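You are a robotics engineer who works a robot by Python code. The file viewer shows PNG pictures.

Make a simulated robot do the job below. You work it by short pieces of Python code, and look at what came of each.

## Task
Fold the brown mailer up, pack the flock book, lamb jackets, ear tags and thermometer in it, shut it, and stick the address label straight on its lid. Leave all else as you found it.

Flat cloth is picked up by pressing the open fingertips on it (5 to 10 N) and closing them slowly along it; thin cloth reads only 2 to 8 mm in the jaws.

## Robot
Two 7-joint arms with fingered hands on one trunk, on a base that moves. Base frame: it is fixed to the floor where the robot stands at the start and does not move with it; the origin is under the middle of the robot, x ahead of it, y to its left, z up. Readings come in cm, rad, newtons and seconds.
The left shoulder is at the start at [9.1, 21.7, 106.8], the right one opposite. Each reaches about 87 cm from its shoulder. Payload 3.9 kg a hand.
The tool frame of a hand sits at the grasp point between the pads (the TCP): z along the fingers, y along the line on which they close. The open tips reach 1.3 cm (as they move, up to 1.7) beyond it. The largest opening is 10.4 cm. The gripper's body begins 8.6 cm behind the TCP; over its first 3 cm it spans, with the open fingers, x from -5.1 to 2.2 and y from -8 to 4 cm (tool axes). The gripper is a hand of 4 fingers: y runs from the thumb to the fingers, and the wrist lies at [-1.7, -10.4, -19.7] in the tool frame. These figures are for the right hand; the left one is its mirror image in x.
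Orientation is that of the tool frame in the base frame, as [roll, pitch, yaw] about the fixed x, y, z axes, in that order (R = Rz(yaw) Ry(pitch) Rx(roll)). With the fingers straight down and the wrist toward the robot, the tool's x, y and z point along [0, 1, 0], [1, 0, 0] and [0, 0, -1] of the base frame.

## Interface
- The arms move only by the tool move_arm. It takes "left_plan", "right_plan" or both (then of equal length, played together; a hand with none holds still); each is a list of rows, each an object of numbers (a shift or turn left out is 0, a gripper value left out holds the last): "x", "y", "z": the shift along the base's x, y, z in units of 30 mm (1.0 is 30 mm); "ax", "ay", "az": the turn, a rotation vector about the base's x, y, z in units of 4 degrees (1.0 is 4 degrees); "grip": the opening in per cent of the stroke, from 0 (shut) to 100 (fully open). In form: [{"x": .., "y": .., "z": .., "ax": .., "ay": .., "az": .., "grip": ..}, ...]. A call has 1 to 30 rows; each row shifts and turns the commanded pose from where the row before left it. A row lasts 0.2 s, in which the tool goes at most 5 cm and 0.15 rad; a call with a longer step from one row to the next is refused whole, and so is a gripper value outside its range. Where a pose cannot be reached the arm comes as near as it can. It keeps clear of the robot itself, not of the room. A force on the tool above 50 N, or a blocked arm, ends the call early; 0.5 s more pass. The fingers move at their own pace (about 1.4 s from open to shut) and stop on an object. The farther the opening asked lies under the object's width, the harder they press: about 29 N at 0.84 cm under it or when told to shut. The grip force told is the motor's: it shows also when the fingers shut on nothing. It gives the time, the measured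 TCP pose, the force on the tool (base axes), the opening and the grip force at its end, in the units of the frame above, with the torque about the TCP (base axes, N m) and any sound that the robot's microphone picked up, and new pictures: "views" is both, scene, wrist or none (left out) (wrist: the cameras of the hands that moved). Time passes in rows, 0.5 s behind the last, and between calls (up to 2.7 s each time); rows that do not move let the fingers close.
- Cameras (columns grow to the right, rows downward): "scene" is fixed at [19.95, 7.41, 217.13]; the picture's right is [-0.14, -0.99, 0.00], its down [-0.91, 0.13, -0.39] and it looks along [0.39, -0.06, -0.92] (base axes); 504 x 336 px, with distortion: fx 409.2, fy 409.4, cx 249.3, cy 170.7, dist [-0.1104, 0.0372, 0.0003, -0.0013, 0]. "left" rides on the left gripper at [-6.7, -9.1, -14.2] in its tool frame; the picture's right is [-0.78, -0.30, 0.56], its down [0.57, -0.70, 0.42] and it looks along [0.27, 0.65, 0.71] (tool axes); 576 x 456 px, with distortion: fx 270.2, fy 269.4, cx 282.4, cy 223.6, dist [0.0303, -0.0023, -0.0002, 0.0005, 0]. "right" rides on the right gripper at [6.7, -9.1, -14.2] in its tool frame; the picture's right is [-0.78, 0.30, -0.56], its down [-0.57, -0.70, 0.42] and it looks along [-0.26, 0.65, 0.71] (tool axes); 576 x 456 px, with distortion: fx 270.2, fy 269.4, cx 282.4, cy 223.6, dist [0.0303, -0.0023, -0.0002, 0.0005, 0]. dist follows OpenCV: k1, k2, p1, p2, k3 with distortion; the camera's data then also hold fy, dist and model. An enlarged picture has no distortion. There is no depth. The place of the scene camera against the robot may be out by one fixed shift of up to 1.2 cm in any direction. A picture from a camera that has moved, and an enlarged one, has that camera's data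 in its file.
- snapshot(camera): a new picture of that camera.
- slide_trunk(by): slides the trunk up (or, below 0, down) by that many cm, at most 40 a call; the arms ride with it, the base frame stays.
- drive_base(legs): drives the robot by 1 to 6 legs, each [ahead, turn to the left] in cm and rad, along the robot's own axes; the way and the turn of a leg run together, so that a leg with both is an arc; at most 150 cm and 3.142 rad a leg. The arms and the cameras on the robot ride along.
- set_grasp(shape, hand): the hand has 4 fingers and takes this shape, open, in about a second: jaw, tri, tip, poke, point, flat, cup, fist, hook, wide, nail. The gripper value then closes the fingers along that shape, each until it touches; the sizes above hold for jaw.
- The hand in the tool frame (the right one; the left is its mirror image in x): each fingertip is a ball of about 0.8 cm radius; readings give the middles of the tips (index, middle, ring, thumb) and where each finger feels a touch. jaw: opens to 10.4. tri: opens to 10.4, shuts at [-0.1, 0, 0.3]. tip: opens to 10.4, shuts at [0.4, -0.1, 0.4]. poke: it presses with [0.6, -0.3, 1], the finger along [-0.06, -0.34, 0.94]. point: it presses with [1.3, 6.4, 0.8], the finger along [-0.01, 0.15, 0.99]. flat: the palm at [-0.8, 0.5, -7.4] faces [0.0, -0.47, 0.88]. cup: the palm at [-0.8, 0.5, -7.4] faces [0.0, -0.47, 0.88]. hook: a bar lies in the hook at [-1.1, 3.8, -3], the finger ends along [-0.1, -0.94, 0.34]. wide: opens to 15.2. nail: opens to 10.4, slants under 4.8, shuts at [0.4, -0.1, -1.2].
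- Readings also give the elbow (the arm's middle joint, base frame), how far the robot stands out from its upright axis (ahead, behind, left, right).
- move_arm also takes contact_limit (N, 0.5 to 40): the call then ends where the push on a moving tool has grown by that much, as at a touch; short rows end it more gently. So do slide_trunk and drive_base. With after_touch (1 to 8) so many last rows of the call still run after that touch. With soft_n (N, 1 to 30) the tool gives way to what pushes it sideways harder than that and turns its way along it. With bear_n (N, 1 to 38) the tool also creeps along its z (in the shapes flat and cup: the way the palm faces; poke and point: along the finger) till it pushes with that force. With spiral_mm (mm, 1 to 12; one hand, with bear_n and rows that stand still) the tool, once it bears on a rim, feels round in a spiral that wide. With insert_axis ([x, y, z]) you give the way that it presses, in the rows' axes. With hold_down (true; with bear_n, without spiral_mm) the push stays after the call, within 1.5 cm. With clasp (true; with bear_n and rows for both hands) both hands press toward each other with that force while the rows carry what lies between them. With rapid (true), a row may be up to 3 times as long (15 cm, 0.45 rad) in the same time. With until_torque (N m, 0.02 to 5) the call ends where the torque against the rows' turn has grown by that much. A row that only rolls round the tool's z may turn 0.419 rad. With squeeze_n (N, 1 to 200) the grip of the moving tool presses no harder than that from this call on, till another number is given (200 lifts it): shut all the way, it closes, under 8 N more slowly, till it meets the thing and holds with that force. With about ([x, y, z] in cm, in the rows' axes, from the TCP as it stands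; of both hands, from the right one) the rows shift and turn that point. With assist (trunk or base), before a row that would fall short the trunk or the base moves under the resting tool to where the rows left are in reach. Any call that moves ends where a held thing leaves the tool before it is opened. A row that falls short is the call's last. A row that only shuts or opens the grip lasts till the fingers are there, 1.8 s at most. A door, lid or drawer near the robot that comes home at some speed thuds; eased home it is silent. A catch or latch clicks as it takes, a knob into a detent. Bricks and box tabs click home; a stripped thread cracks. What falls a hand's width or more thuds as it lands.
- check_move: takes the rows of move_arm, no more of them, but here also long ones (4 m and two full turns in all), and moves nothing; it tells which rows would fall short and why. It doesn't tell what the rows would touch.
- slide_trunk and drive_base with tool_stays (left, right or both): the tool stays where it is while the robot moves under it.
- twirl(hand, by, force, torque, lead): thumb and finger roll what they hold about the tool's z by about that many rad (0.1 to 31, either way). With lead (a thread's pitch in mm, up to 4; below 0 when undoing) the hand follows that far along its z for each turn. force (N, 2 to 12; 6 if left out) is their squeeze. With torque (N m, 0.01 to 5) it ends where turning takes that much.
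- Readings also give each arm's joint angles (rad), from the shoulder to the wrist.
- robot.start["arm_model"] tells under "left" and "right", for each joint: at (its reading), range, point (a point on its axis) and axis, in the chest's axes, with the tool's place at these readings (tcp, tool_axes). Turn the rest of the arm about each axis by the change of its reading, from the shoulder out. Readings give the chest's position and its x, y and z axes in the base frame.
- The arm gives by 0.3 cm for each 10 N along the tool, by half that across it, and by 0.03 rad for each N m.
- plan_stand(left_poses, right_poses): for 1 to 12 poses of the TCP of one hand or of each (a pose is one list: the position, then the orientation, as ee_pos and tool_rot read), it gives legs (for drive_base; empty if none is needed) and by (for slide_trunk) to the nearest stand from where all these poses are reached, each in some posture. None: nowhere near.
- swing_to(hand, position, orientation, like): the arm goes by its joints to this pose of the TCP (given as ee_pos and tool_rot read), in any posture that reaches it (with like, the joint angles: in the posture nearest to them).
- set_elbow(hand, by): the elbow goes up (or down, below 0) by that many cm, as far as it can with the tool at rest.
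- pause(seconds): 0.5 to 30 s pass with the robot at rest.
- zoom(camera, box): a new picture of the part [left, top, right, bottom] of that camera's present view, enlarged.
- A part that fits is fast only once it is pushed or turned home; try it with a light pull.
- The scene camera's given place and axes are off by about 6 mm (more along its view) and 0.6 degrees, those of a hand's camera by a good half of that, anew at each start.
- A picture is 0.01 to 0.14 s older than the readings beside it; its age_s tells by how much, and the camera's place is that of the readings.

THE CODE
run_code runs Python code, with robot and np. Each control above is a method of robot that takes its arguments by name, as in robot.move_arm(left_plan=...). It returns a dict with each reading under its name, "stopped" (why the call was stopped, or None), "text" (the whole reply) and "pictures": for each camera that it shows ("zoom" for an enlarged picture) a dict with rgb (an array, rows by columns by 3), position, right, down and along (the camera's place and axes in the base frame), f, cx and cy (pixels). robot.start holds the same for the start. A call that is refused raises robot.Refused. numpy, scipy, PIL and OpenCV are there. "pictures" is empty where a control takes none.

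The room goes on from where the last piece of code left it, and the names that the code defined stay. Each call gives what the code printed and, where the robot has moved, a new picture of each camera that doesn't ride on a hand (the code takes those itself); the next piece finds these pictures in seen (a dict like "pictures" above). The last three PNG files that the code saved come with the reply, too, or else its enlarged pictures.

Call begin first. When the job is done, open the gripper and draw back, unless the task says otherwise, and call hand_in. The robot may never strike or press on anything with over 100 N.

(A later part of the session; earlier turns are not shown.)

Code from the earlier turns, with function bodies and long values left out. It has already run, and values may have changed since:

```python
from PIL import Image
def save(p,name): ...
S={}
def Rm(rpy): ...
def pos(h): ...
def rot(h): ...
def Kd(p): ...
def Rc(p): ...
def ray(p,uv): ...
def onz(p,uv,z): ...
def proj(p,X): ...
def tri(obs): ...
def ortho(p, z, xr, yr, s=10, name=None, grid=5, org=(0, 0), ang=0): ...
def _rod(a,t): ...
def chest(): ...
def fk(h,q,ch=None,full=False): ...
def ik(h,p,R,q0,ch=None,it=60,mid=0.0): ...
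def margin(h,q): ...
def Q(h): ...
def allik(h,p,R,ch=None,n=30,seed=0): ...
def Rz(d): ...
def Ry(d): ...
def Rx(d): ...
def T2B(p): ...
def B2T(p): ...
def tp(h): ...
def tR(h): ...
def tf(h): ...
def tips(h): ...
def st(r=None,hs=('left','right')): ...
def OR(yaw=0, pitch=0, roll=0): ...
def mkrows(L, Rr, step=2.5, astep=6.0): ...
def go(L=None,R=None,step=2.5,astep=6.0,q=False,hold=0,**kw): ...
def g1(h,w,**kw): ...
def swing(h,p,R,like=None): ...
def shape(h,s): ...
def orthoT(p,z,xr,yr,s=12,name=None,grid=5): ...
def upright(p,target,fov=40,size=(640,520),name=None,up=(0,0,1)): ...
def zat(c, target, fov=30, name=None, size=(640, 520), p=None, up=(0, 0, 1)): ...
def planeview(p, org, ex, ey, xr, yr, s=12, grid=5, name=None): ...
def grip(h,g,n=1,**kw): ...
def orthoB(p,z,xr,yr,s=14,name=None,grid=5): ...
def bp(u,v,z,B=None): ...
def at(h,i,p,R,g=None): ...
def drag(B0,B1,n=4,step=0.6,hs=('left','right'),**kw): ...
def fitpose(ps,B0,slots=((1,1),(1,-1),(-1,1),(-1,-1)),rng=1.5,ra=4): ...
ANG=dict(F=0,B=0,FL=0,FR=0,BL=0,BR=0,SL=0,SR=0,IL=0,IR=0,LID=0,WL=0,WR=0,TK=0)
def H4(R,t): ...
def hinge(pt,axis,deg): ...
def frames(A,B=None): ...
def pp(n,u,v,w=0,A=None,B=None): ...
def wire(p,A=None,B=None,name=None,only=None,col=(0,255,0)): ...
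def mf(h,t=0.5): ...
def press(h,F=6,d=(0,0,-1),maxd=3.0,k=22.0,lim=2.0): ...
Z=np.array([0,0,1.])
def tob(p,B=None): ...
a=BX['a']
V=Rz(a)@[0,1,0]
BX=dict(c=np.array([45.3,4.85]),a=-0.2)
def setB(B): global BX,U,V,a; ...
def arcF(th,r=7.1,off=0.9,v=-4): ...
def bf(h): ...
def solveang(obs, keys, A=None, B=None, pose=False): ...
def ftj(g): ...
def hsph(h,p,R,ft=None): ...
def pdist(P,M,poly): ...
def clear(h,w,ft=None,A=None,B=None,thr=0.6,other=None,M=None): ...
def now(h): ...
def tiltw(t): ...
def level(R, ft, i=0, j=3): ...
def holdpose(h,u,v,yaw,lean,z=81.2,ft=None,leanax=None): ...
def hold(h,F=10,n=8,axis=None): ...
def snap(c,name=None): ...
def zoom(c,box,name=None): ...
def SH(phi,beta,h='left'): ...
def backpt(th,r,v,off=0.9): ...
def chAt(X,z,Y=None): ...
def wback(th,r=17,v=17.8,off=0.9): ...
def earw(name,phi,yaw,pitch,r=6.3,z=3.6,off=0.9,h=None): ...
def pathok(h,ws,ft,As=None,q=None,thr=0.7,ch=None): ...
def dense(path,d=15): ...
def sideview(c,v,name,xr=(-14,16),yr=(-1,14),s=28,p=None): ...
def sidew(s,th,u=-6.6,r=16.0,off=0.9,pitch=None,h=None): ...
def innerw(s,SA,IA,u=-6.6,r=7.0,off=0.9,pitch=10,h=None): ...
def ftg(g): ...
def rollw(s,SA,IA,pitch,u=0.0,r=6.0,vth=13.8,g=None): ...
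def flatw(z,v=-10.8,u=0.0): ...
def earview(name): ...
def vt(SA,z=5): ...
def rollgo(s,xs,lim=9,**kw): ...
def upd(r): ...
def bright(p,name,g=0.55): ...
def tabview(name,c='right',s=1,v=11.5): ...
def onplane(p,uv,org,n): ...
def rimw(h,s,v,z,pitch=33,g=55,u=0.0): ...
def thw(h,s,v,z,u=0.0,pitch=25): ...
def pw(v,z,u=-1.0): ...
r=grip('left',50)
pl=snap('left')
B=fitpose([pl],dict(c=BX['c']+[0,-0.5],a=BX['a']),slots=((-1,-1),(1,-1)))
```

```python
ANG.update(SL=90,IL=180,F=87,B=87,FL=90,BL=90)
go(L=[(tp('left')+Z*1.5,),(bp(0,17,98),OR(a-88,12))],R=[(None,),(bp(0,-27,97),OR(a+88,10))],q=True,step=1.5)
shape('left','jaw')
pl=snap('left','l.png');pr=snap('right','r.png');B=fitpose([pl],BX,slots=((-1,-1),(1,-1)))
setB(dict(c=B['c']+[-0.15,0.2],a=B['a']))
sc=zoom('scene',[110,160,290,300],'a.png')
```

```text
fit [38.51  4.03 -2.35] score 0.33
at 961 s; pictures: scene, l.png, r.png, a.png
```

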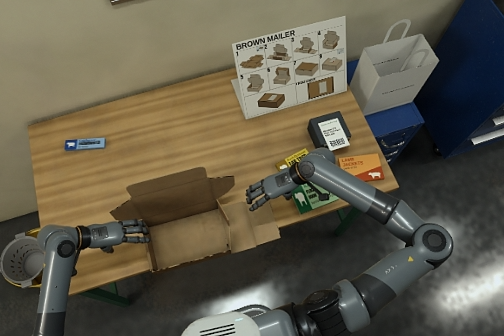

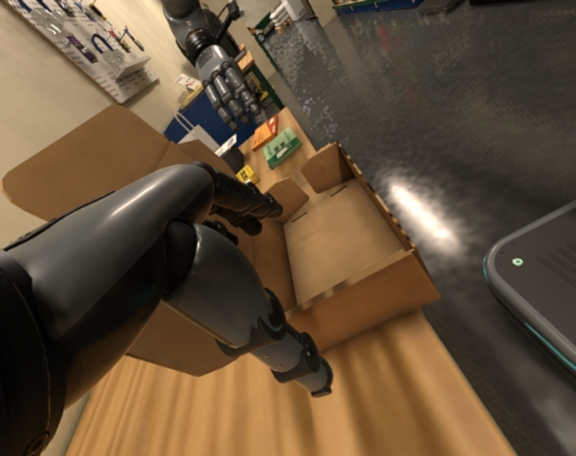

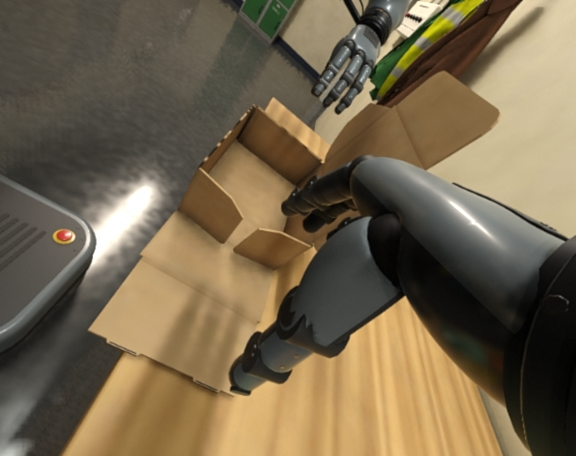

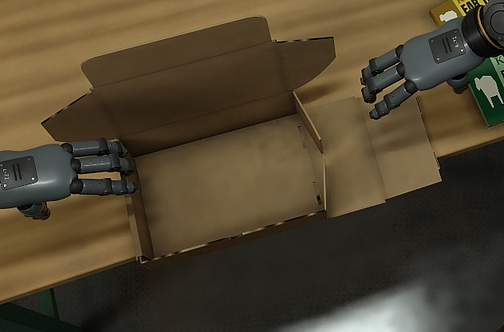

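```python
ANG.update(BR=75,FR=78)
w=holdpose('left',0.5,1.0,-90,6,81.4,ft=ftg(70));print(clear('left',w,ftg(70),thr=1.2))
go(L=[(w[0]+Z*15,w[1],70),(w[0]+Z*2,w[1]),w],q=True,step=2)
hold('left',14,12,(0,0,-1))
shape('right','point');upd(robot.pause(seconds=0.8))
for nm,pth in(('BR',[(55,-95,28),(90,-90,30),(127,-85,30)]),('FR',[(55,-65,28),(90,-75,30),(127,-82,30)])):
    w0=earw(nm,*pth[0])
    go(R=[(w0[0]-V*6+Z*5,w0[1]),(w0[0]-V*2,w0[1]),w0],q=True,step=2)
    r=go(R=[earw(nm,*x) for x in dense(pth,12)[1:]],step=0.6,astep=3,q=True,hold=3);print(nm,tob(tips('right')[0]),bf('right'),S.get('right_touch'))
    go(R=[earw(nm,105,*pth[1][1:]),earw(nm,80,*pth[1][1:])],step=0.7,q=True)
    go(R=(tp('right')-V*6+Z*4,),q=True)
go(R=(bp(-1,-27,94),OR(a+85,10)),q=True)
shape('right','nail');grip('right',44)
pr=snap('right','r.png');sc=zoom('scene',[140,160,280,300],'b.png');zat('left',bp(0,-12.4,85),50,'l.png')
```

```text
{('floor', 'f0'): 0.4, ('floor', 'f1'): 0.6, ('floor', 'f2'): 1.1, ('floor', 'th'): 0.4, ('table', 'f0'): 0.6, ('table', 'f1'): 0.8, ('table', 'th'): 0.6}
  | left_mean force: [-1.59, -1.09, 13.15]
  | left_touch: [-, -, -, [-0.44, -5.18, 1.23]]
  | right_mean force: [-0.13, 0.07, -0.03]
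L p [39.36  5.23 81.65] rpy [  6.  -1. -92.] F [-1.8 -0.9 15.5] open 7.45 gF 0.2 qm 0.54(j4)
BR [ 2.47 -9.52 84.09] [-0.5 -0.5 -0.4] [[0.89, 6.9, 0.59], None, None, None]
FR [-2.85 -9.38 83.77] [ 0.5 -0.8  0. ] [[1.73, 6.94, 0.6], None, None, None]
at 998 s; pictures: scene, r.png, b.png, l.png
```

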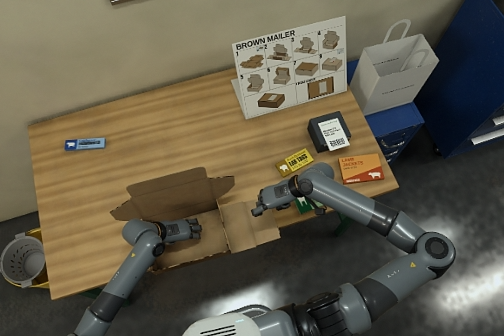

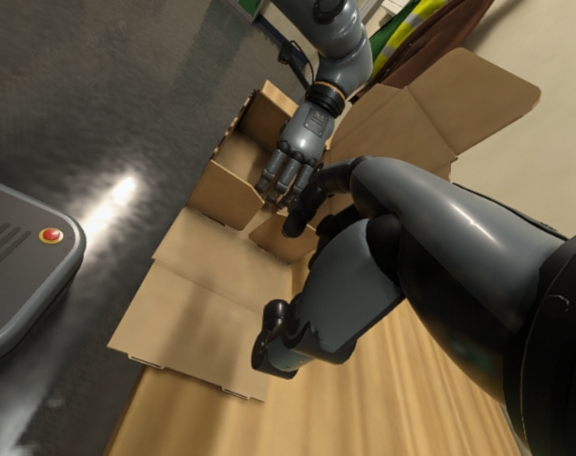

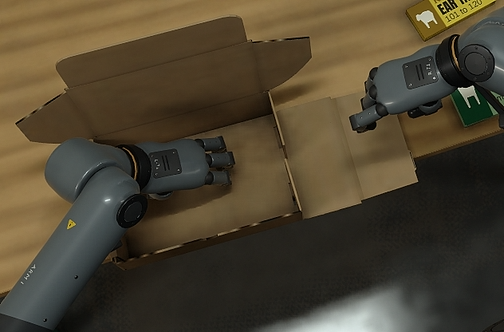

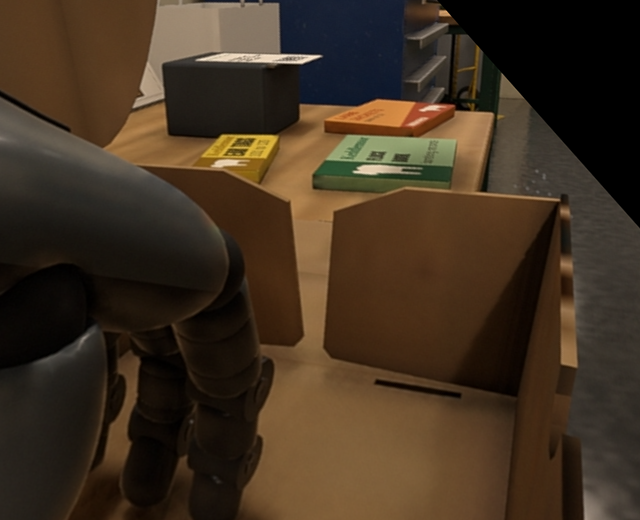

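```python
ANG.update(BR=91,FR=91)
w=holdpose('left',0.5,4.8,-90,6,81.4,ft=ftg(70));print(clear('left',w,ftg(70),thr=1.2))
go(L=[(tp('left')+Z*1.2,None,76),(w[0]+Z*1.2,w[1],70),w],q=True,step=1.2)
hold('left',15,12,(0,0,-1))
pr=snap('right');pl=snap('left');B=fitpose([pl],BX,slots=((-1,-1),));wire(pr,name='r.png',only=['SR','IR','FR','F'])
for nm,uv in(('front corner',(109,347)),('back corner',(264,402))):print(nm,tob(B2T(onz(pr,uv,80.15))),B2T(onz(pr,uv,80.15)))
ths=[-2,15,30,50]
pathok('right',[sidew(-1,-1.2,r=19,pitch=32)]+[sidew(-1,t) for t in ths]+[innerw(-1,70,21,pitch=12),innerw(-1,90,21,pitch=8),innerw(-1,90,60,pitch=2)],'nail',[ANG]+[{**ANG,'SR':max(0,t)} for t in ths]+[{**ANG,'SR':70,'IR':21},{**ANG,'SR':90,'IR':21},{**ANG,'SR':90,'IR':60}])
```

```text
{('floor', 'f0'): 0.4, ('floor', 'f1'): 0.6, ('floor', 'f2'): 1.1, ('floor', 'th'): 0.4, ('FL', 'thp'): 1.0, ('BL', 'thp'): 0.9, ('BL', 'th'): 1.1, ('SL', 'thp'): 1.2, ('IL', 'thp'): 0.6, ('IL', 'th'): 0.8, ('table', 'f0'): 0.6, ('table', 'f1'): 0.8, ('table', 'th'): 0.6}
  | left_mean force: [-0.91, -0.24, 14.96]
  | left_touch: [-, -, -, [-0.38, -5.05, 1.12]]
  | right_mean force: [-0.03, -0.06, -0.06]
L p [39.57  9.07 81.69] rpy [  6.  -2. -92.] F [ 0.1 -0.  16.9] open 7.03 gF 0.2 qm 0.54(j4)
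fit [38.71  4.11 -2.34] score 0.45
front corner [ -7.3  -29.96  80.15] [ 29.85 -25.41  80.15]
back corner [  7.69 -29.92  80.15] [ 44.82 -25.98  80.15]
0 {('hand', 'f0p', 'f0p'): 24.5} e 0.0 m 0.58 j6
1 {('IR', 'f0'): 0.6, ('IR', 'th'): -0.1, ('hand', 'f0p', 'f0p'): 21.3} e 0.0 m 0.67 j6
2 {('IR', 'th'): -0.2, ('hand', 'f0p', 'f0p'): 21.1} e 0.0 m 0.53 j4
3 {('IR', 'th'): -0.1, ('hand', 'f0', 'f0p'): 20.5} e 0.0 m 0.39 j4
4 {('IR', 'th'): 0.0, ('hand', 'f0', 'f0p'): 18.7} e 0.0 m 0.22 j4
5 {('IR', 'th'): -0.0, ('hand', 'f2p', 'palm'): 13.8} e 0.0 m 0.08 j4
6 {('IR', 'th'): 0.0, ('hand', 'f2p', 'palm'): 9.5} e 0.0 m 0.09 j4
7 {('IR', 'th'): 0.0, ('hand', 'f2p', 'palm'): 4.5} e 0.0 m 0.18 j4
at 1002 s; pictures: scene, r.png
```

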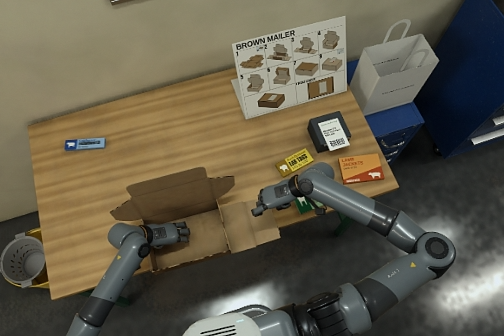

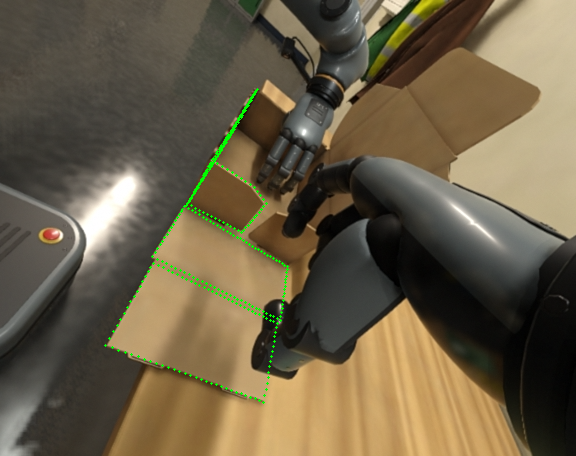

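```python
r=upd(robot.slide_trunk(by=6,tool_stays='left'))
print(tob(tips('left')))
go(L=(tp('left')+Z*0.1,Rz(a)@Rx(2.5)@Rz(-a)@tR('left')),q=True)
hold('left',15,10,(0,0,-1));print(tob(tips('left')))
setB(dict(c=np.array([38.5,4.2]),a=-2.2))
w0=sidew(-1,-1.2,r=19.0,pitch=32,u=-6.4);w1=sidew(-1,-1.5,r=16.0,pitch=32,u=-6.4)
go(R=[(w0[0]+Z*7,w0[1]),w0],q=True,step=1.5);print(tob(tips('right')),tips('right')[3],S.get('right_touch'))
go(R=w1,q=True,step=0.6);print(tob(tips('right')[3]),S.get('right_touch'))
for seg in([5,10],[20,30]):
    r=go(R=[sidew(-1,t,r=15.9,u=-6.4) for t in seg],step=0.8,astep=3,q=True,hold=3)
    print(seg[-1],tob(tips('right')[3]),bf('right'),bf('left'),S.get('right_touch'))
    if r['stopped'] or not S.get('right_touch'):break
pr=snap('right','r.png');pl=snap('left','l.png')
```

```text
[[ 0.01  0.47 81.35]
 [ 2.25  0.49 81.62]
 [ 4.34  0.41 82.19]
 [ 1.08  9.35 81.23]]
  | left_mean force: [-1.07, 0.95, 14.72]
  | left_touch: [[-1.6, 4.83, 1.26], -, -, [-0.36, -5.09, 1.21]]
  | right_mean force: [0.27, -0.12, -0.1]
L p [39.5   9.   81.63] rpy [  6.  -1. -93.] F [-1.9  0.8 16.7] open 7.22 gF 0.0 qm 0.68(j4)
[[-0.16  0.44 81.2 ]
 [ 2.11  0.41 81.45]
 [ 4.21  0.31 82.  ]
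 [ 0.94  9.29 81.3 ]]
[[ -7.51 -26.31  81.98]
 [ -5.39 -30.95  82.99]
 [ -3.49 -31.76  83.47]
 [ -6.55 -31.55  78.77]] [ 30.74 -27.08  78.77] None
[ -6.43 -28.95  78.68] None
10 [ -6.43 -28.57  82.03] [-0.5  0.1 -0.3] [-0.6  0.2 15.6] [None, None, None, [0.03, -2.57, -1.86]]
30 [ -6.12 -26.8   87.07] [-0.2 -0.7 -0.5] [-0.7  0.4 15.4] [None, None, None, [0.07, -2.51, -1.69]]
at 1017 s; pictures: scene, r.png, l.png
```

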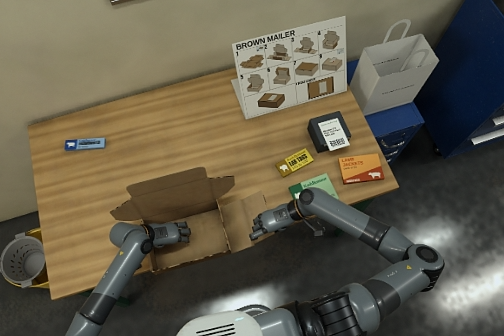

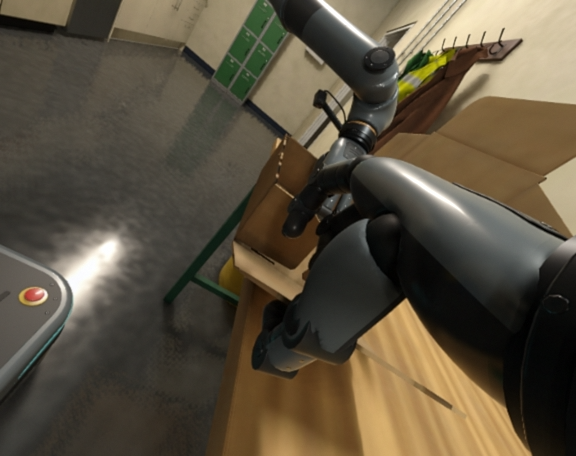

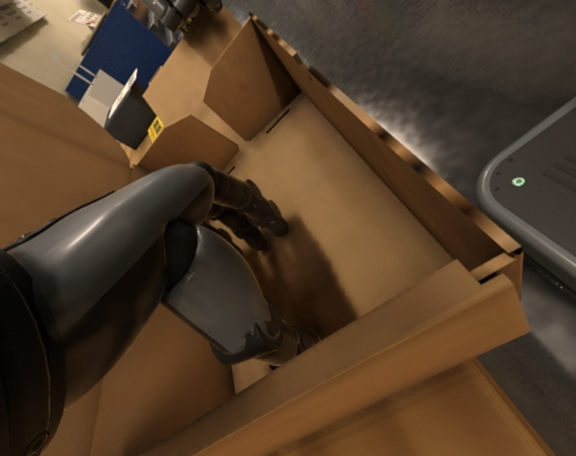

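```python
pth=[(32,20,20),(41,21,18),(50,21,17),(60,22,15),(70,23,12),(80,25,10),(86,32,7),(90,45,4),(90,58,2),(90,68,0)]
for seg in(pth[:4],pth[4:7],pth[7:]):
    r=go(R=[innerw(-1,x,y,pitch=p,r=6.8,u=-6.4) for x,y,p in seg],step=0.7,astep=3,q=True,hold=3)
    print(seg[-1],tob(tips('right')[3]),bf('right'),bf('left'),S.get('right_touch'))
    if r['stopped'] or not S.get('right_touch') or np.linalg.norm(bf('right'))>5:break
pr=snap('right','r.png');zat('left',bp(0,-12,86),45,'l.png')
```

```text
(60, 22, 15) [ -6.34 -18.86  94.7 ] [-0.3 -0.6 -0.6] [-0.1  0.6 15.4] [None, None, None, [-0.07, -2.26, -1.2]]
(86, 32, 7) [ -6.41 -10.89  95.58] [ 0.2 -1.2  0.3] [-0.7  0.4 15.7] [None, None, None, [-0.41, -2.48, -0.5]]
(90, 68, 0) [-6.64 -6.58 92.34] [ 0.3 -0.4  1.1] [-0.6 -0.  15.4] [None, None, None, [0.59, -2.77, -0.36]]
at 1027 s; pictures: scene, r.png, l.png
```

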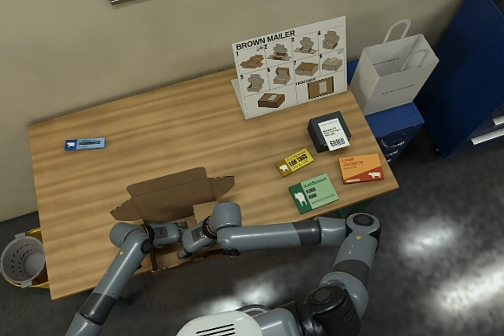

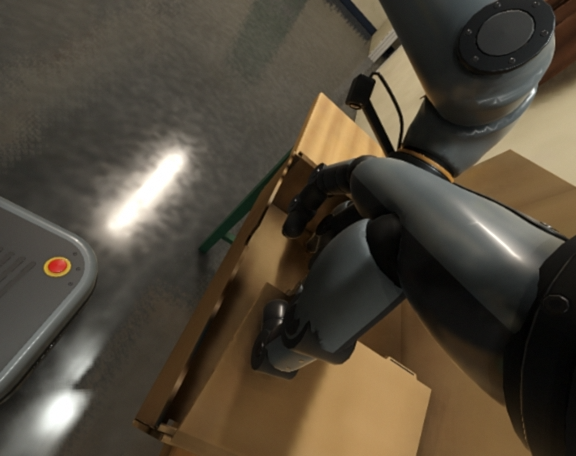

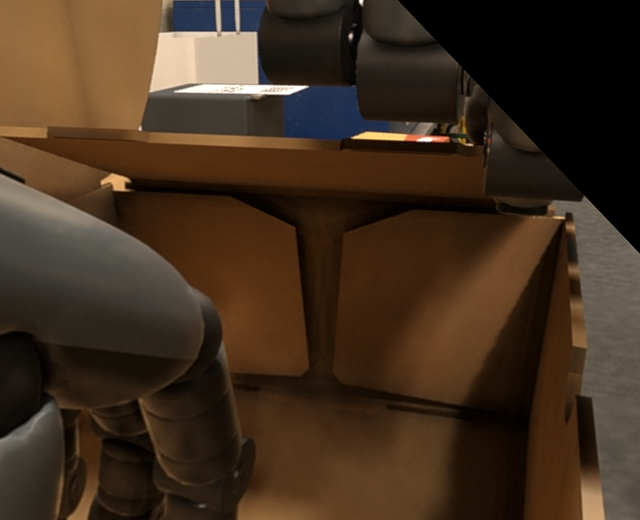

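```python
go(R=[innerw(-1,x,y,pitch=p,r=7.0,u=-6.4) for x,y,p in[(88,52,2),(78,42,5),(67,35,8)]],step=0.9,astep=3,q=True,hold=2);print(S.get('right_touch'))
go(R=[(tp('right')+Z*4-V*0.5,),(bp(-3,-25,101),OR(a+90,10))],q=True)
shape('right','jaw')
RP1=[(52,25,38),(60,35,38),(70,50,37),(80,62,35),(86,72,32),(90,82,29),(90,92,26),(90,105,21)]
w0=rollw(-1,*RP1[0],g=68)
go(R=[(w0[0]-V*4+Z*2,w0[1],68),w0],q=True,squeeze_n=14)
zat('left',bp(0,-12,88),55,'a.png')
for seg in(RP1[1:4],RP1[4:6],RP1[6:]):
    r=go(R=[rollw(-1,*x,g=68) for x in seg],step=0.6,astep=3,q=True,hold=3)
    print(seg[-1],tob(tips('right')[1]),bf('right'),bf('left'),S.get('right_touch'))
    if r['stopped']:break
else:
    rollgo.g=68
    ok=rollgo(-1,[(90,114,18),(90,122,15),(90,130,12),(90,138,9)],lim=7)
zat('right',bp(-8,-12.4,87.5),30,'b.png');zat('left',bp(0,-12,85),50,'l.png')
```

```text
None
(80, 62, 35) [-0.03 -9.79 93.32] [-0.1 -1.   0.2] [-0.5  0.3 15.5] [None, [-0.97, 4.33, 1.25], None, None]
(90, 82, 29) [-0.06 -6.37 90.73] [-0.3 -1.1  1.4] [-0.7  0.3 15.9] [None, [-1.11, 4.51, 1.31], None, None]
(90, 105, 21) [-0.07 -6.21 88.33] [-0.1  0.5  1.7] [-0.2  0.  15.6] [None, [-1.1, 4.34, 1.25], None, None]
(90, 114, 18) 61.0 [ 0.07 -6.39 87.13] [ -1.08 -14.15  84.76] [0.1 0.4 1.5] [-0.7  0.2 15.6] 0.0 [1, 1, 0, 0] []
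(90, 122, 15) 57.5 [-0.08 -6.55 86.27] [ -1.21 -14.06  84.46] [ 0.2 -0.1  2. ] [-0.3  0.2 15.4] 0.1 [1, 1, 0, 0] []
(90, 130, 12) 53.5 [-0.1  -7.15 85.63] [ -1.23 -13.73  84.27] [-0.6 -0.4  1.9] [-0.2  0.2 15.6] 0.9 [1, 1, 0, 1] []
(90, 138, 9) 48.5 [ 0.14 -7.61 84.83] [ -1.13 -13.96  83.99] [-1.1  0.2  2.3] [-0.4 -0.3 15.4] 1.0 [1, 1, 0, 1] []
at 1049 s; pictures: scene, a.png, b.png, l.png
```

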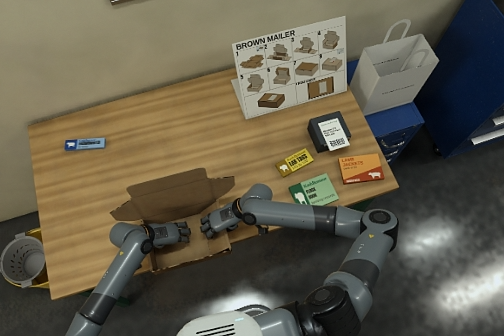

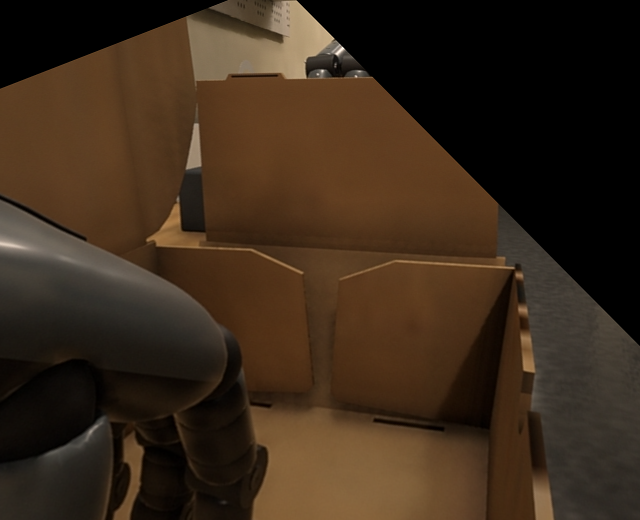

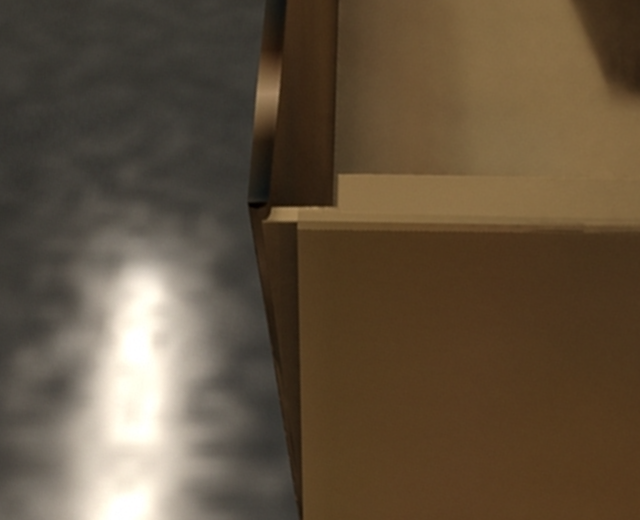

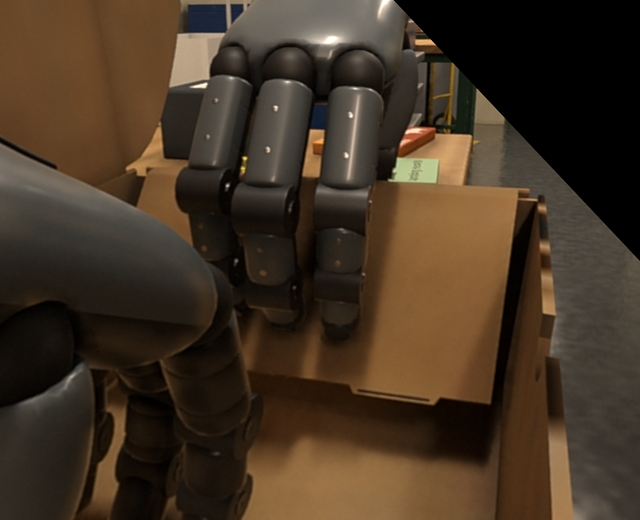

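```python
ok=rollgo(-1,[(90,146,6),(90,154,4),(90,162,2),(90,169,0)],lim=8)
if ok:
    go(R=(bp(-1.1,-12.45,82.7),OR(a+90),14),step=0.2,q=True,hold=3,squeeze_n=22);print(S['right_opening'],S['right_gripper_force'],bf('right'))
    grip('right',0,squeeze_n=22);print(mf('right'),S['right_opening'],S['right_gripper_force'],tob(tips('right')))
tabview('a.png','left',-1,12.0)
```

```text
(90, 146, 6) 43.0 [-0.15 -8.2  84.25] [ -1.16 -13.92  83.75] [1.1 0.4 1.7] [-0.3 -0.2 15.6] 0.3 [1, 1, 0, 1] []
(90, 154, 4) 36.5 [-0.04 -8.91 83.38] [ -1.14 -13.9   83.24] [-0.5 -1.3  2.3] [-0.4  0.1 15.5] 1.2 [1, 1, 0, 1] []
(90, 162, 2) 29.5 [ 0.03 -9.51 83.46] [ -1.05 -13.84  83.44] [-0.7 -2.1  0.9] [-0.   0.5 15.3] 1.6 [1, 1, 0, 1] []
(90, 169, 0) 22.5 [ 0.12 -9.82 82.93] [ -0.88 -13.74  83.08] [ 0.  -0.   5.7] [ 0.1 -0.3 15.3] 8.6 [1, 1, 1, 1] []
2.31 22.2 [ 0.9  4.5 13.5]
[ 1.64  4.69 13.33] 2.31 21.7 [[ -1.88 -10.12  82.9 ]
 [  0.17 -10.16  82.87]
 [  2.11 -10.23  83.21]
 [ -0.9  -13.64  82.97]]
at 1058 s; pictures: scene, a.png
```

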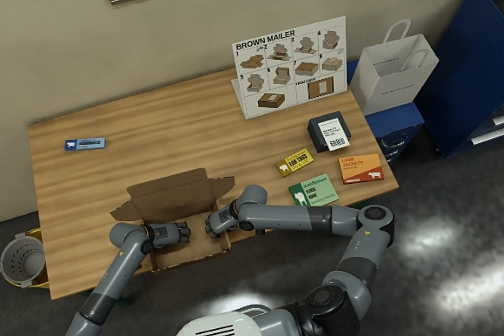

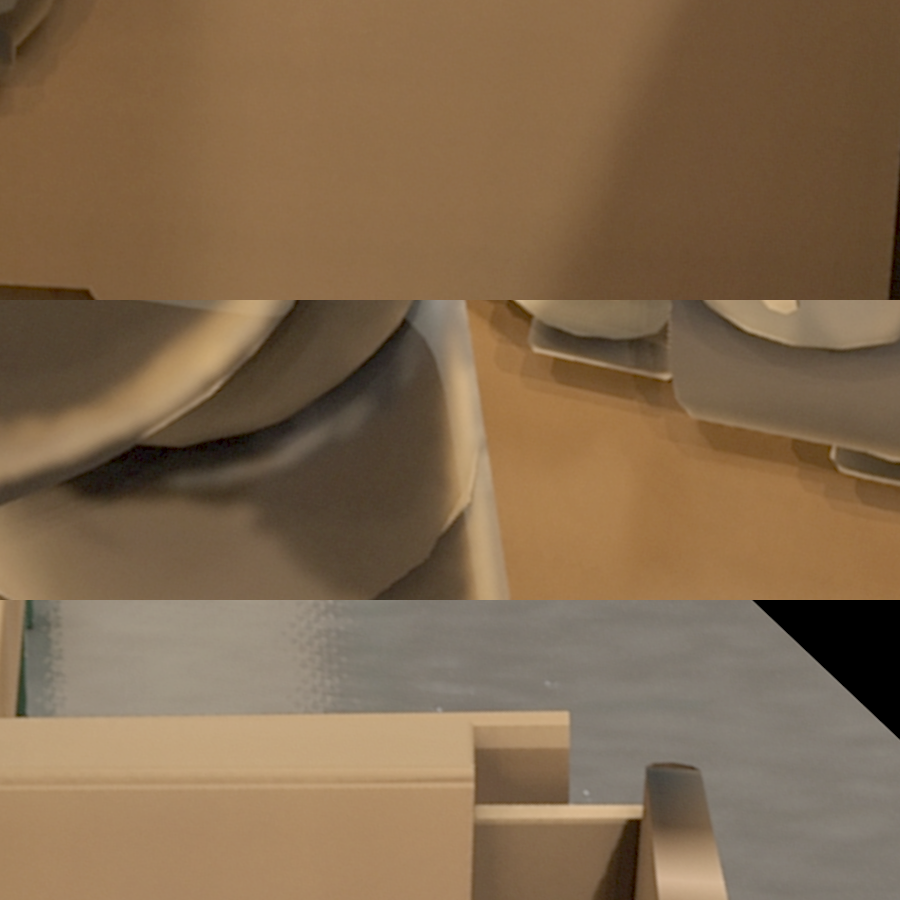

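```python
for i in range(6):
    go(R=(tp('right')+Z*0.2,),q=True,step=0.1,hold=3);print(tob(tp('right')),bf('right'),S['right_opening'],S['right_gripper_force'],tob(tips('right'))[[1,3],1])
    if S['right_opening']<1.25 or bf('right')[2]<-4:break
zat('left',bp(-2,-11.5,82),30,'a.png')
```

```text
[ -1.13 -12.21  83.39] [1.3 4.5 9.3] 2.31 22.1 [-10.27 -13.75]
[ -1.13 -12.25  83.4 ] [2.5 4.2 5.6] 2.31 22.0 [-10.31 -13.79]
[ -1.16 -12.34  83.33] [2.5 4.9 1.2] 2.24 22.0 [-10.4  -13.88]
[ -1.11 -12.33  83.3 ] [2.6 3.4 0.3] 2.12 21.4 [-10.55 -13.74]
[ -1.08 -12.59  83.41] [1.1 1.9 0.1] 1.47 22.0 [-11.17 -13.82]
[ -1.04 -12.67  83.57] [ 0.5 -1.5  0.1] 0.76 21.6 [-11.66 -13.65]
at 1065 s; pictures: scene, a.png
```

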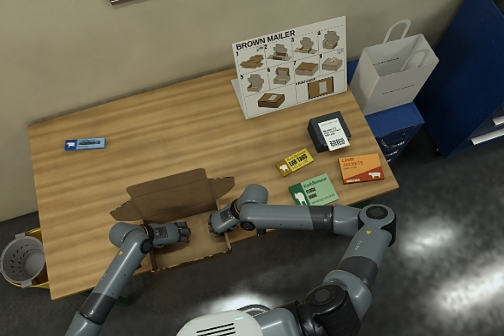

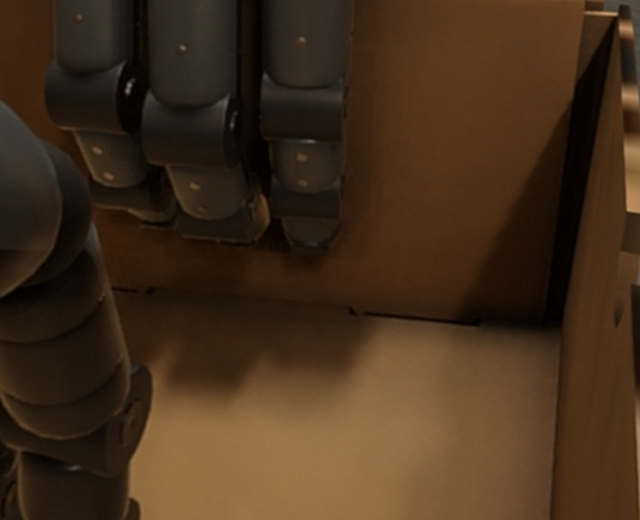

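```python
for i in range(4):
    go(R=(tp('right')-Z*0.2,),q=True,step=0.1,hold=3);print(tob(tp('right')),bf('right'),S['right_opening'])
    if bf('right')[2]>5:break
grip('right',45);print(mf('right'),S.get('right_touch'))
go(R=[(tp('right')+Z*10,),(bp(0,-18,96),OR(a+88,15))],q=True,step=1.5)
shape('right','nail');grip('right',44,squeeze_n=200)
tabview('a.png','left',-1,12.0)
pathok('right',[thw('right',-1,11.5,90)],'nail',[{**ANG,'SR':90,'IR':180}])
```

```text
[ -1.08 -12.58  83.4 ] [-0.3 -1.6 -0. ] 0.75
[ -1.08 -12.57  83.37] [ 0.1 -2.7 -0.3] 0.73
[ -1.09 -12.53  83.35] [ 0.  -3.3  4.2] 0.67
[ -1.14 -12.6   83.32] [-0.6 -3.7  8. ] 0.67
  !! heard: click, click
[-0.32  0.1  -0.08] None
0 {('hand', 'f0', 'f0p'): 6.5} e 0.0 m 0.58 j4
at 1078 s; pictures: scene, a.png
```

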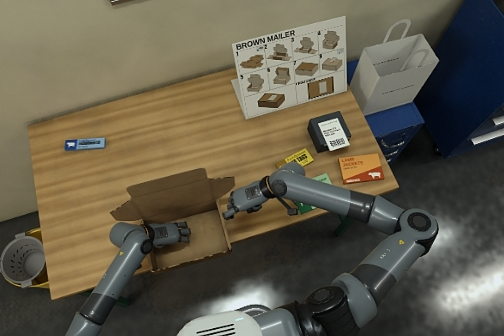

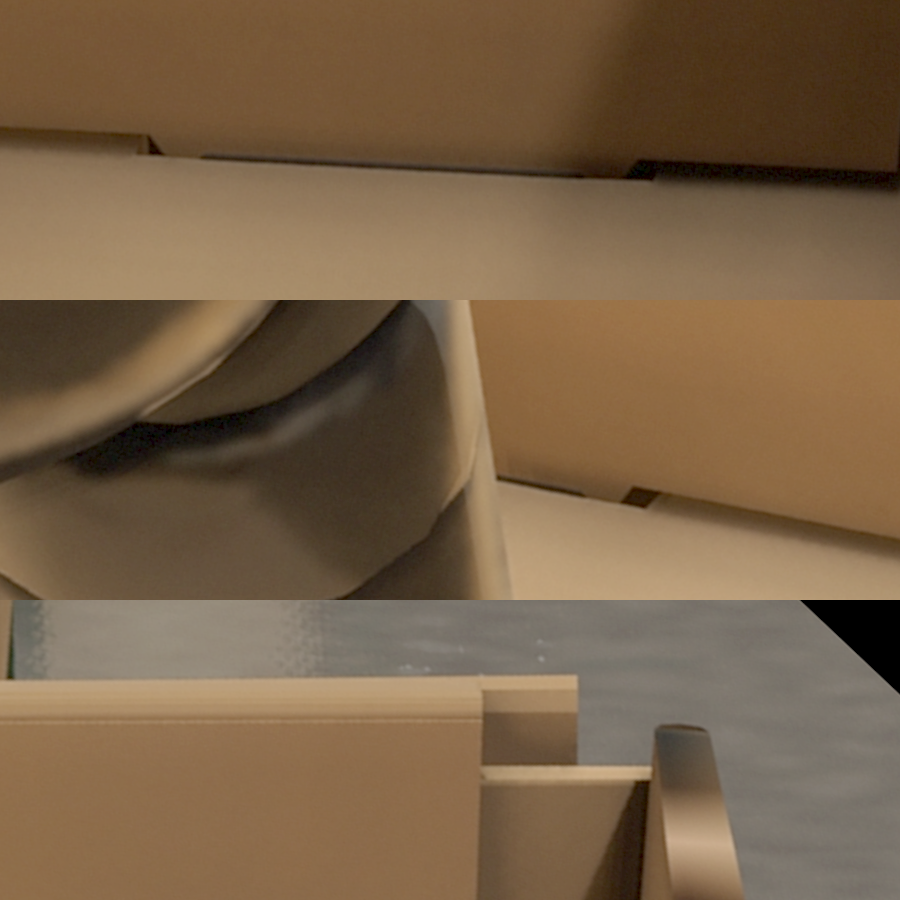

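```python
ANG.update(SR=90,IR=180)
go(R=[thw('right',-1,11.5,93),thw('right',-1,11.5,90.0)],q=True,step=1.2,hold=2)
for i in range(12):
    go(R=(tp('right')-Z*0.22,),q=True,step=0.1,hold=3);print(tob(tips('right')[3]),bf('right'),S.get('right_touch'))
    if bf('right')[2]>29:break
upd(robot.pause(seconds=3))
go(R=(tp('right')+Z*1.5,),q=True,step=0.2)
go(R=(bp(0,-18,96),OR(a+88,15)),q=True,step=1.5)
go(L=[(tp('left')+Z*1,None,60),(tp('left')+Z*12-V*1,OR(a-90,5)),(bp(0,16,96),OR(a-88,15))],q=True,step=1.5)
z1=zat('left',bp(0,-12,82),30,size=(900,420));z2=zat('right',bp(0,12,82),30,size=(900,420))
Image.fromarray(np.vstack([(255*(np.asarray(z['rgb'])/255.)**0.6).astype(np.uint8) for z in(z1,z2)])).save('a.png')
```

```text
[ -0.03 -11.49  89.85] [-0.1 -0.2 -0.2] None
[ -0.03 -11.52  89.78] [ 0.1 -0.3  2.1] [None, None, None, [-0.12, -4.43, -0.8]]
[  0.07 -11.4   89.8 ] [-1.  -0.3  5.7] [None, None, None, [-0.09, -4.46, -0.81]]
[  0.08 -11.4   89.79] [-1.7 -0.2  9.7] [None, None, None, [-0.13, -4.35, -0.83]]
[ -0.02 -11.44  89.71] [-1.4  0.4 13.8] [None, None, None, [-0.18, -4.44, -0.81]]
[ -0.05 -11.53  89.55] [-1.4  0.2 18.4] [None, None, None, [-0.17, -4.47, -0.79]]
[ -0.04 -11.43  89.65] [-1.3 -0.3 21.3] [None, None, None, [-0.14, -4.71, -0.9]]
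[ -0.06 -11.38  89.6 ] [-2.  -0.2 23.7] [None, None, None, [-0.13, -4.6, -0.82]]
[ -0.08 -11.33  89.61] [-2.1  0.4 29.2] [None, None, None, [-0.14, -4.72, -0.86]]
STOPPED: stopped in row 3 (left hand): the held thing left the tool; the commanded pose is now the measured one
  | stopped in row 3 (left hand): the held thing left the tool; the commanded pose is now the measured one
L p [39.57  9.11 82.58] rpy [  5.  -1. -93.] F [ 1.6  0.3 -0.4] open 6.16 gF 0.1 qm 0.65(j4)
at 1102 s; pictures: scene, a.png
```

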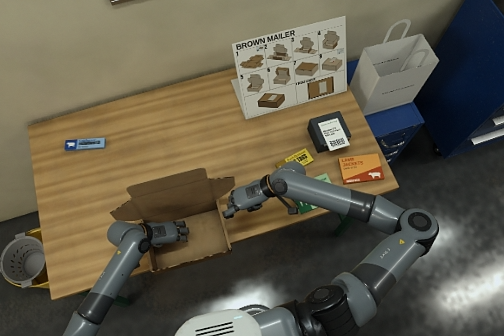

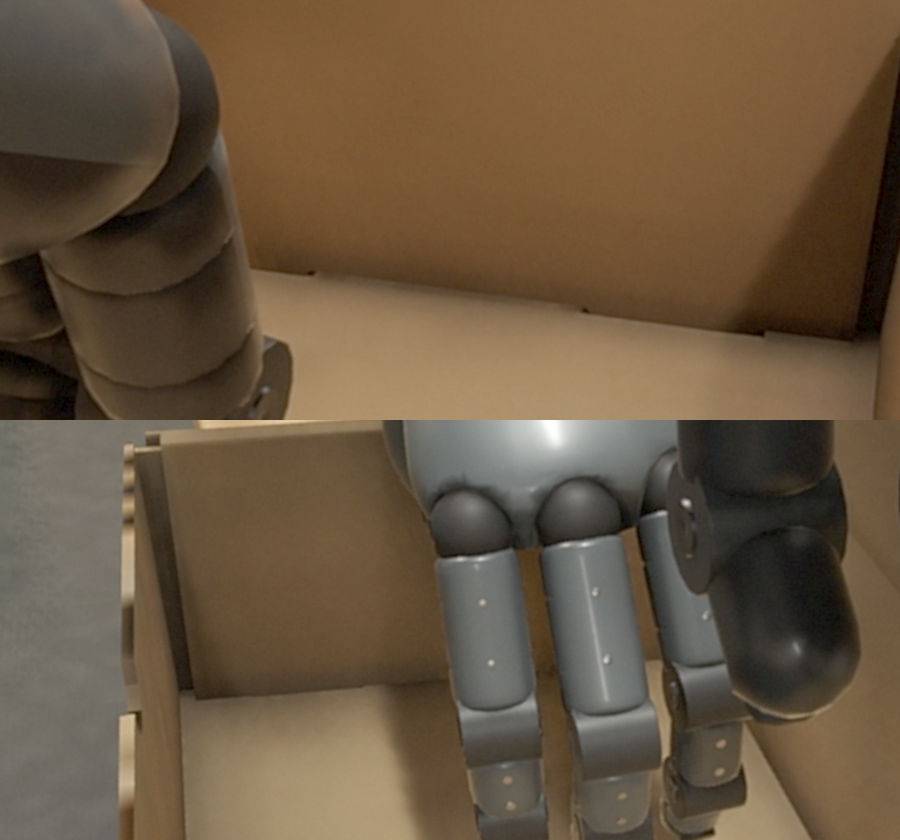

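```python
go(L=[(tp('left')+Z*12-V*1,OR(a-90,5)),(bp(-1,12.5,95),OR(a-90,0),45)],q=True,step=1.5)
shape('right','jaw')
go(R=(bp(-1,-12.5,95),OR(a+90,0),45),q=True)
go(L=(bp(-1,12.5,85.5),),R=(bp(-1,-12.5,85.5),),q=True,step=1.2)
upd(robot.move_arm(left_plan=[{'grip':0.}],right_plan=[{'grip':0.}],squeeze_n=6));print(S['left_opening'],S['right_opening'],tob(tips('left'))[[1,3]],tob(tips('right'))[[1,3]])
B1=dict(c=np.array([47.0,2.0]),a=0.0)
drag(BX,B1,step=0.8);setB(B1)
upd(robot.move_arm(left_plan=[{'grip':45.}],right_plan=[{'grip':45.}],squeeze_n=200))
go(L=[(tp('left')+Z*9,),(bp(-4,24,98),OR(-80,10),100)],R=[(tp('right')+Z*9,),(bp(-4,-22,98),OR(80,10),100)],q=True,step=1.8)
pl=snap('left','l.png');pr=snap('right','r.png')
```

```text
0.56 0.65 [[ 0.19 11.22 85.06]
 [-0.93 13.55 85.17]] [[  0.09 -11.45  85.15]
 [ -0.99 -13.75  85.23]]
  | left_touch: [[-0.61, 0.3, 0.34], [1.08, 0.36, 0.54], [3.0, 0.37, 0.06], [-0.08, -0.6, 0.22]]
  | right_touch: [[0.83, 0.28, 0.41], [-1.16, 0.29, 0.41], [-3.01, 0.27, 0.17], [-0.05, -0.69, 0.25]]
L p [46.05 14.32 85.51] rpy [ -0.  -0. -90.] F [ 0.1 -2.4  0.1] open 0.38 gF 5.7 qm 0.77(j6)
R p [ 46.08 -10.37  85.58] rpy [ 0.  0. 90.] F [-1.   1.8  0.3] open 0.65 gF 5.6 qm 0.86(j4)
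at 1120 s; pictures: scene, l.png, r.png
```

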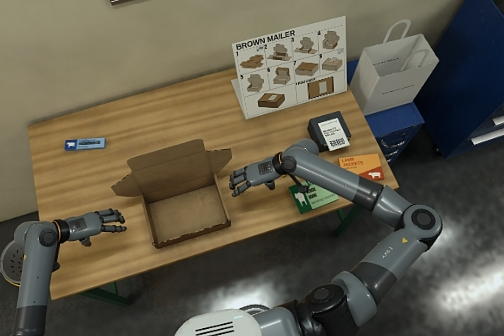

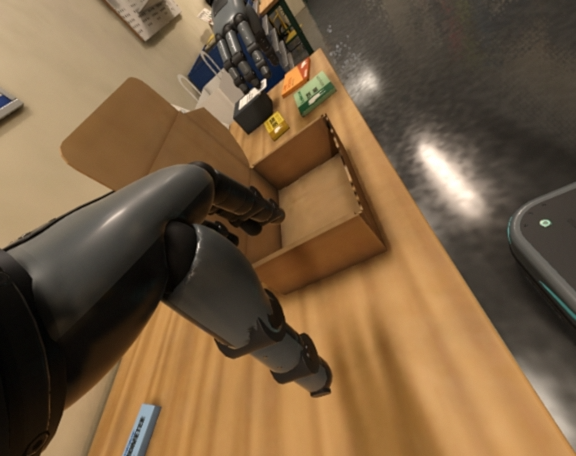

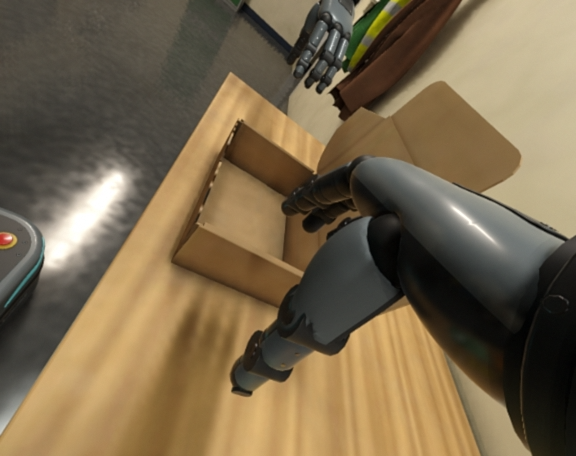

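```python
go(R=(np.array([52,-36,100]),OR(10,-10),100),q=True);st()
pA=snap('right','a.png')
go(R=(np.array([48,-52,100]),OR(-15,-5)),q=True)
pB_=snap('right','b.png')
orthoT(pA,81.6,(30,75),(-68,-25),20,'c.png')
```

```text
L p [43.09 25.93 97.93] rpy [  0. -10. -80.] F [-0.   1.   1.5] open 10.27 gF 0.0 qm 0.63(j4)
R p [ 51.91 -36.21 100.09] rpy [ 0. 10. 10.] F [-0.3 -0.5  0.6] open 10.11 gF 0.1 qm 0.66(j4)
at 1125 s; pictures: scene, a.png, b.png, c.png
```

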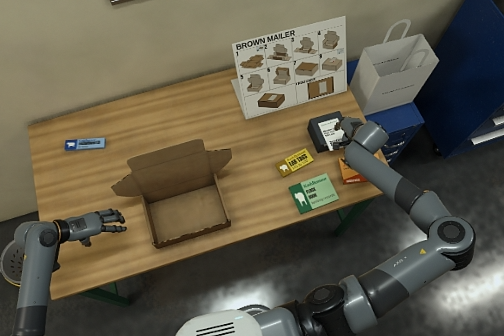

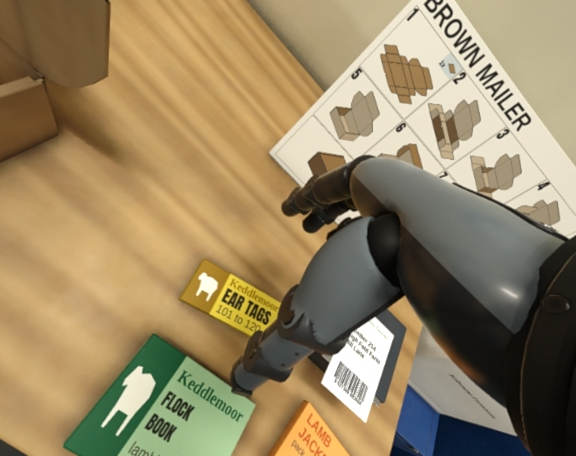

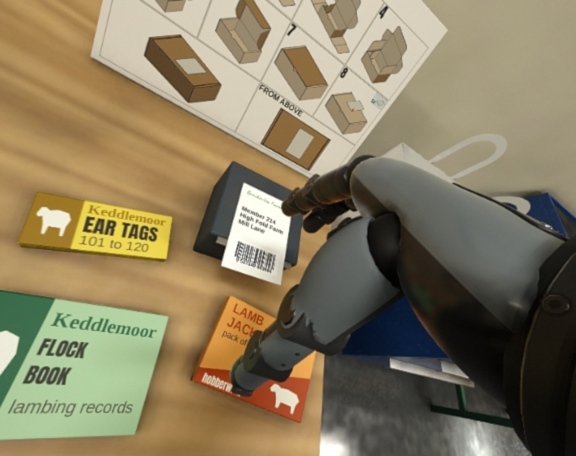

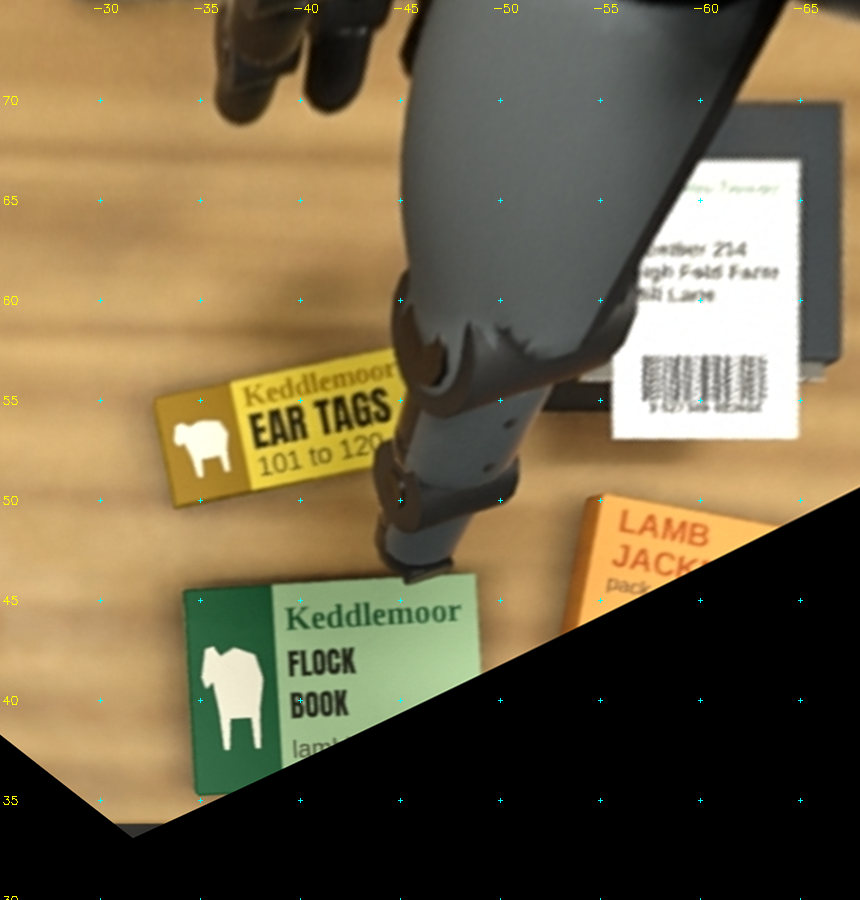

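```python
for nm,o in(('book far right',[(pA,(255,406)),(pB_,(167,316))]),('tags far left',[(pA,(205,260)),(pB_,(37,193))]),('jack far left',[(pA,(307,401)),(pB_,(232,297))]),('label near left',[(pA,(321,381)),(pB_,(222,263))]),('label near right',[(pA,(365,421)),(pB_,(279,284))])):
    X,res=tri(o);print(nm,B2T(X),np.round(res,2))
go(R=(np.array([45,-58,100]),OR(-35,-8)),q=True);st()
pC=snap('right','a.png');orthoT(pC,81.4,(30,75),(-72,-28),20,'c.png')
zl=zat('left',[44,-43,81],22,'b.png',size=(900,500))
```

```text
book far right [ 46.22 -48.73  81.74] [0.05 0.05]
tags far left [ 55.01 -32.94  81.5 ] [0.03 0.03]
jack far left [ 50.62 -56.35  79.55] [0.01 0.01]
label near left [ 51.86 -51.47  87.33] [0.08 0.08]
label near right [ 51.66 -58.82  87.5 ] [0.03 0.03]
L p [43.07 25.91 97.95] rpy [  0. -10. -80.] F [ 0.   0.1 -0.4] open 10.27 gF 0.0 qm 0.63(j4)
R p [ 45.19 -58.1  100.06] rpy [  0.   8. -35.] F [-0.3 -0.   0.3] open 10.11 gF 0.0 qm 0.77(j4)
at 1126 s; pictures: scene, a.png, c.png, b.png
```

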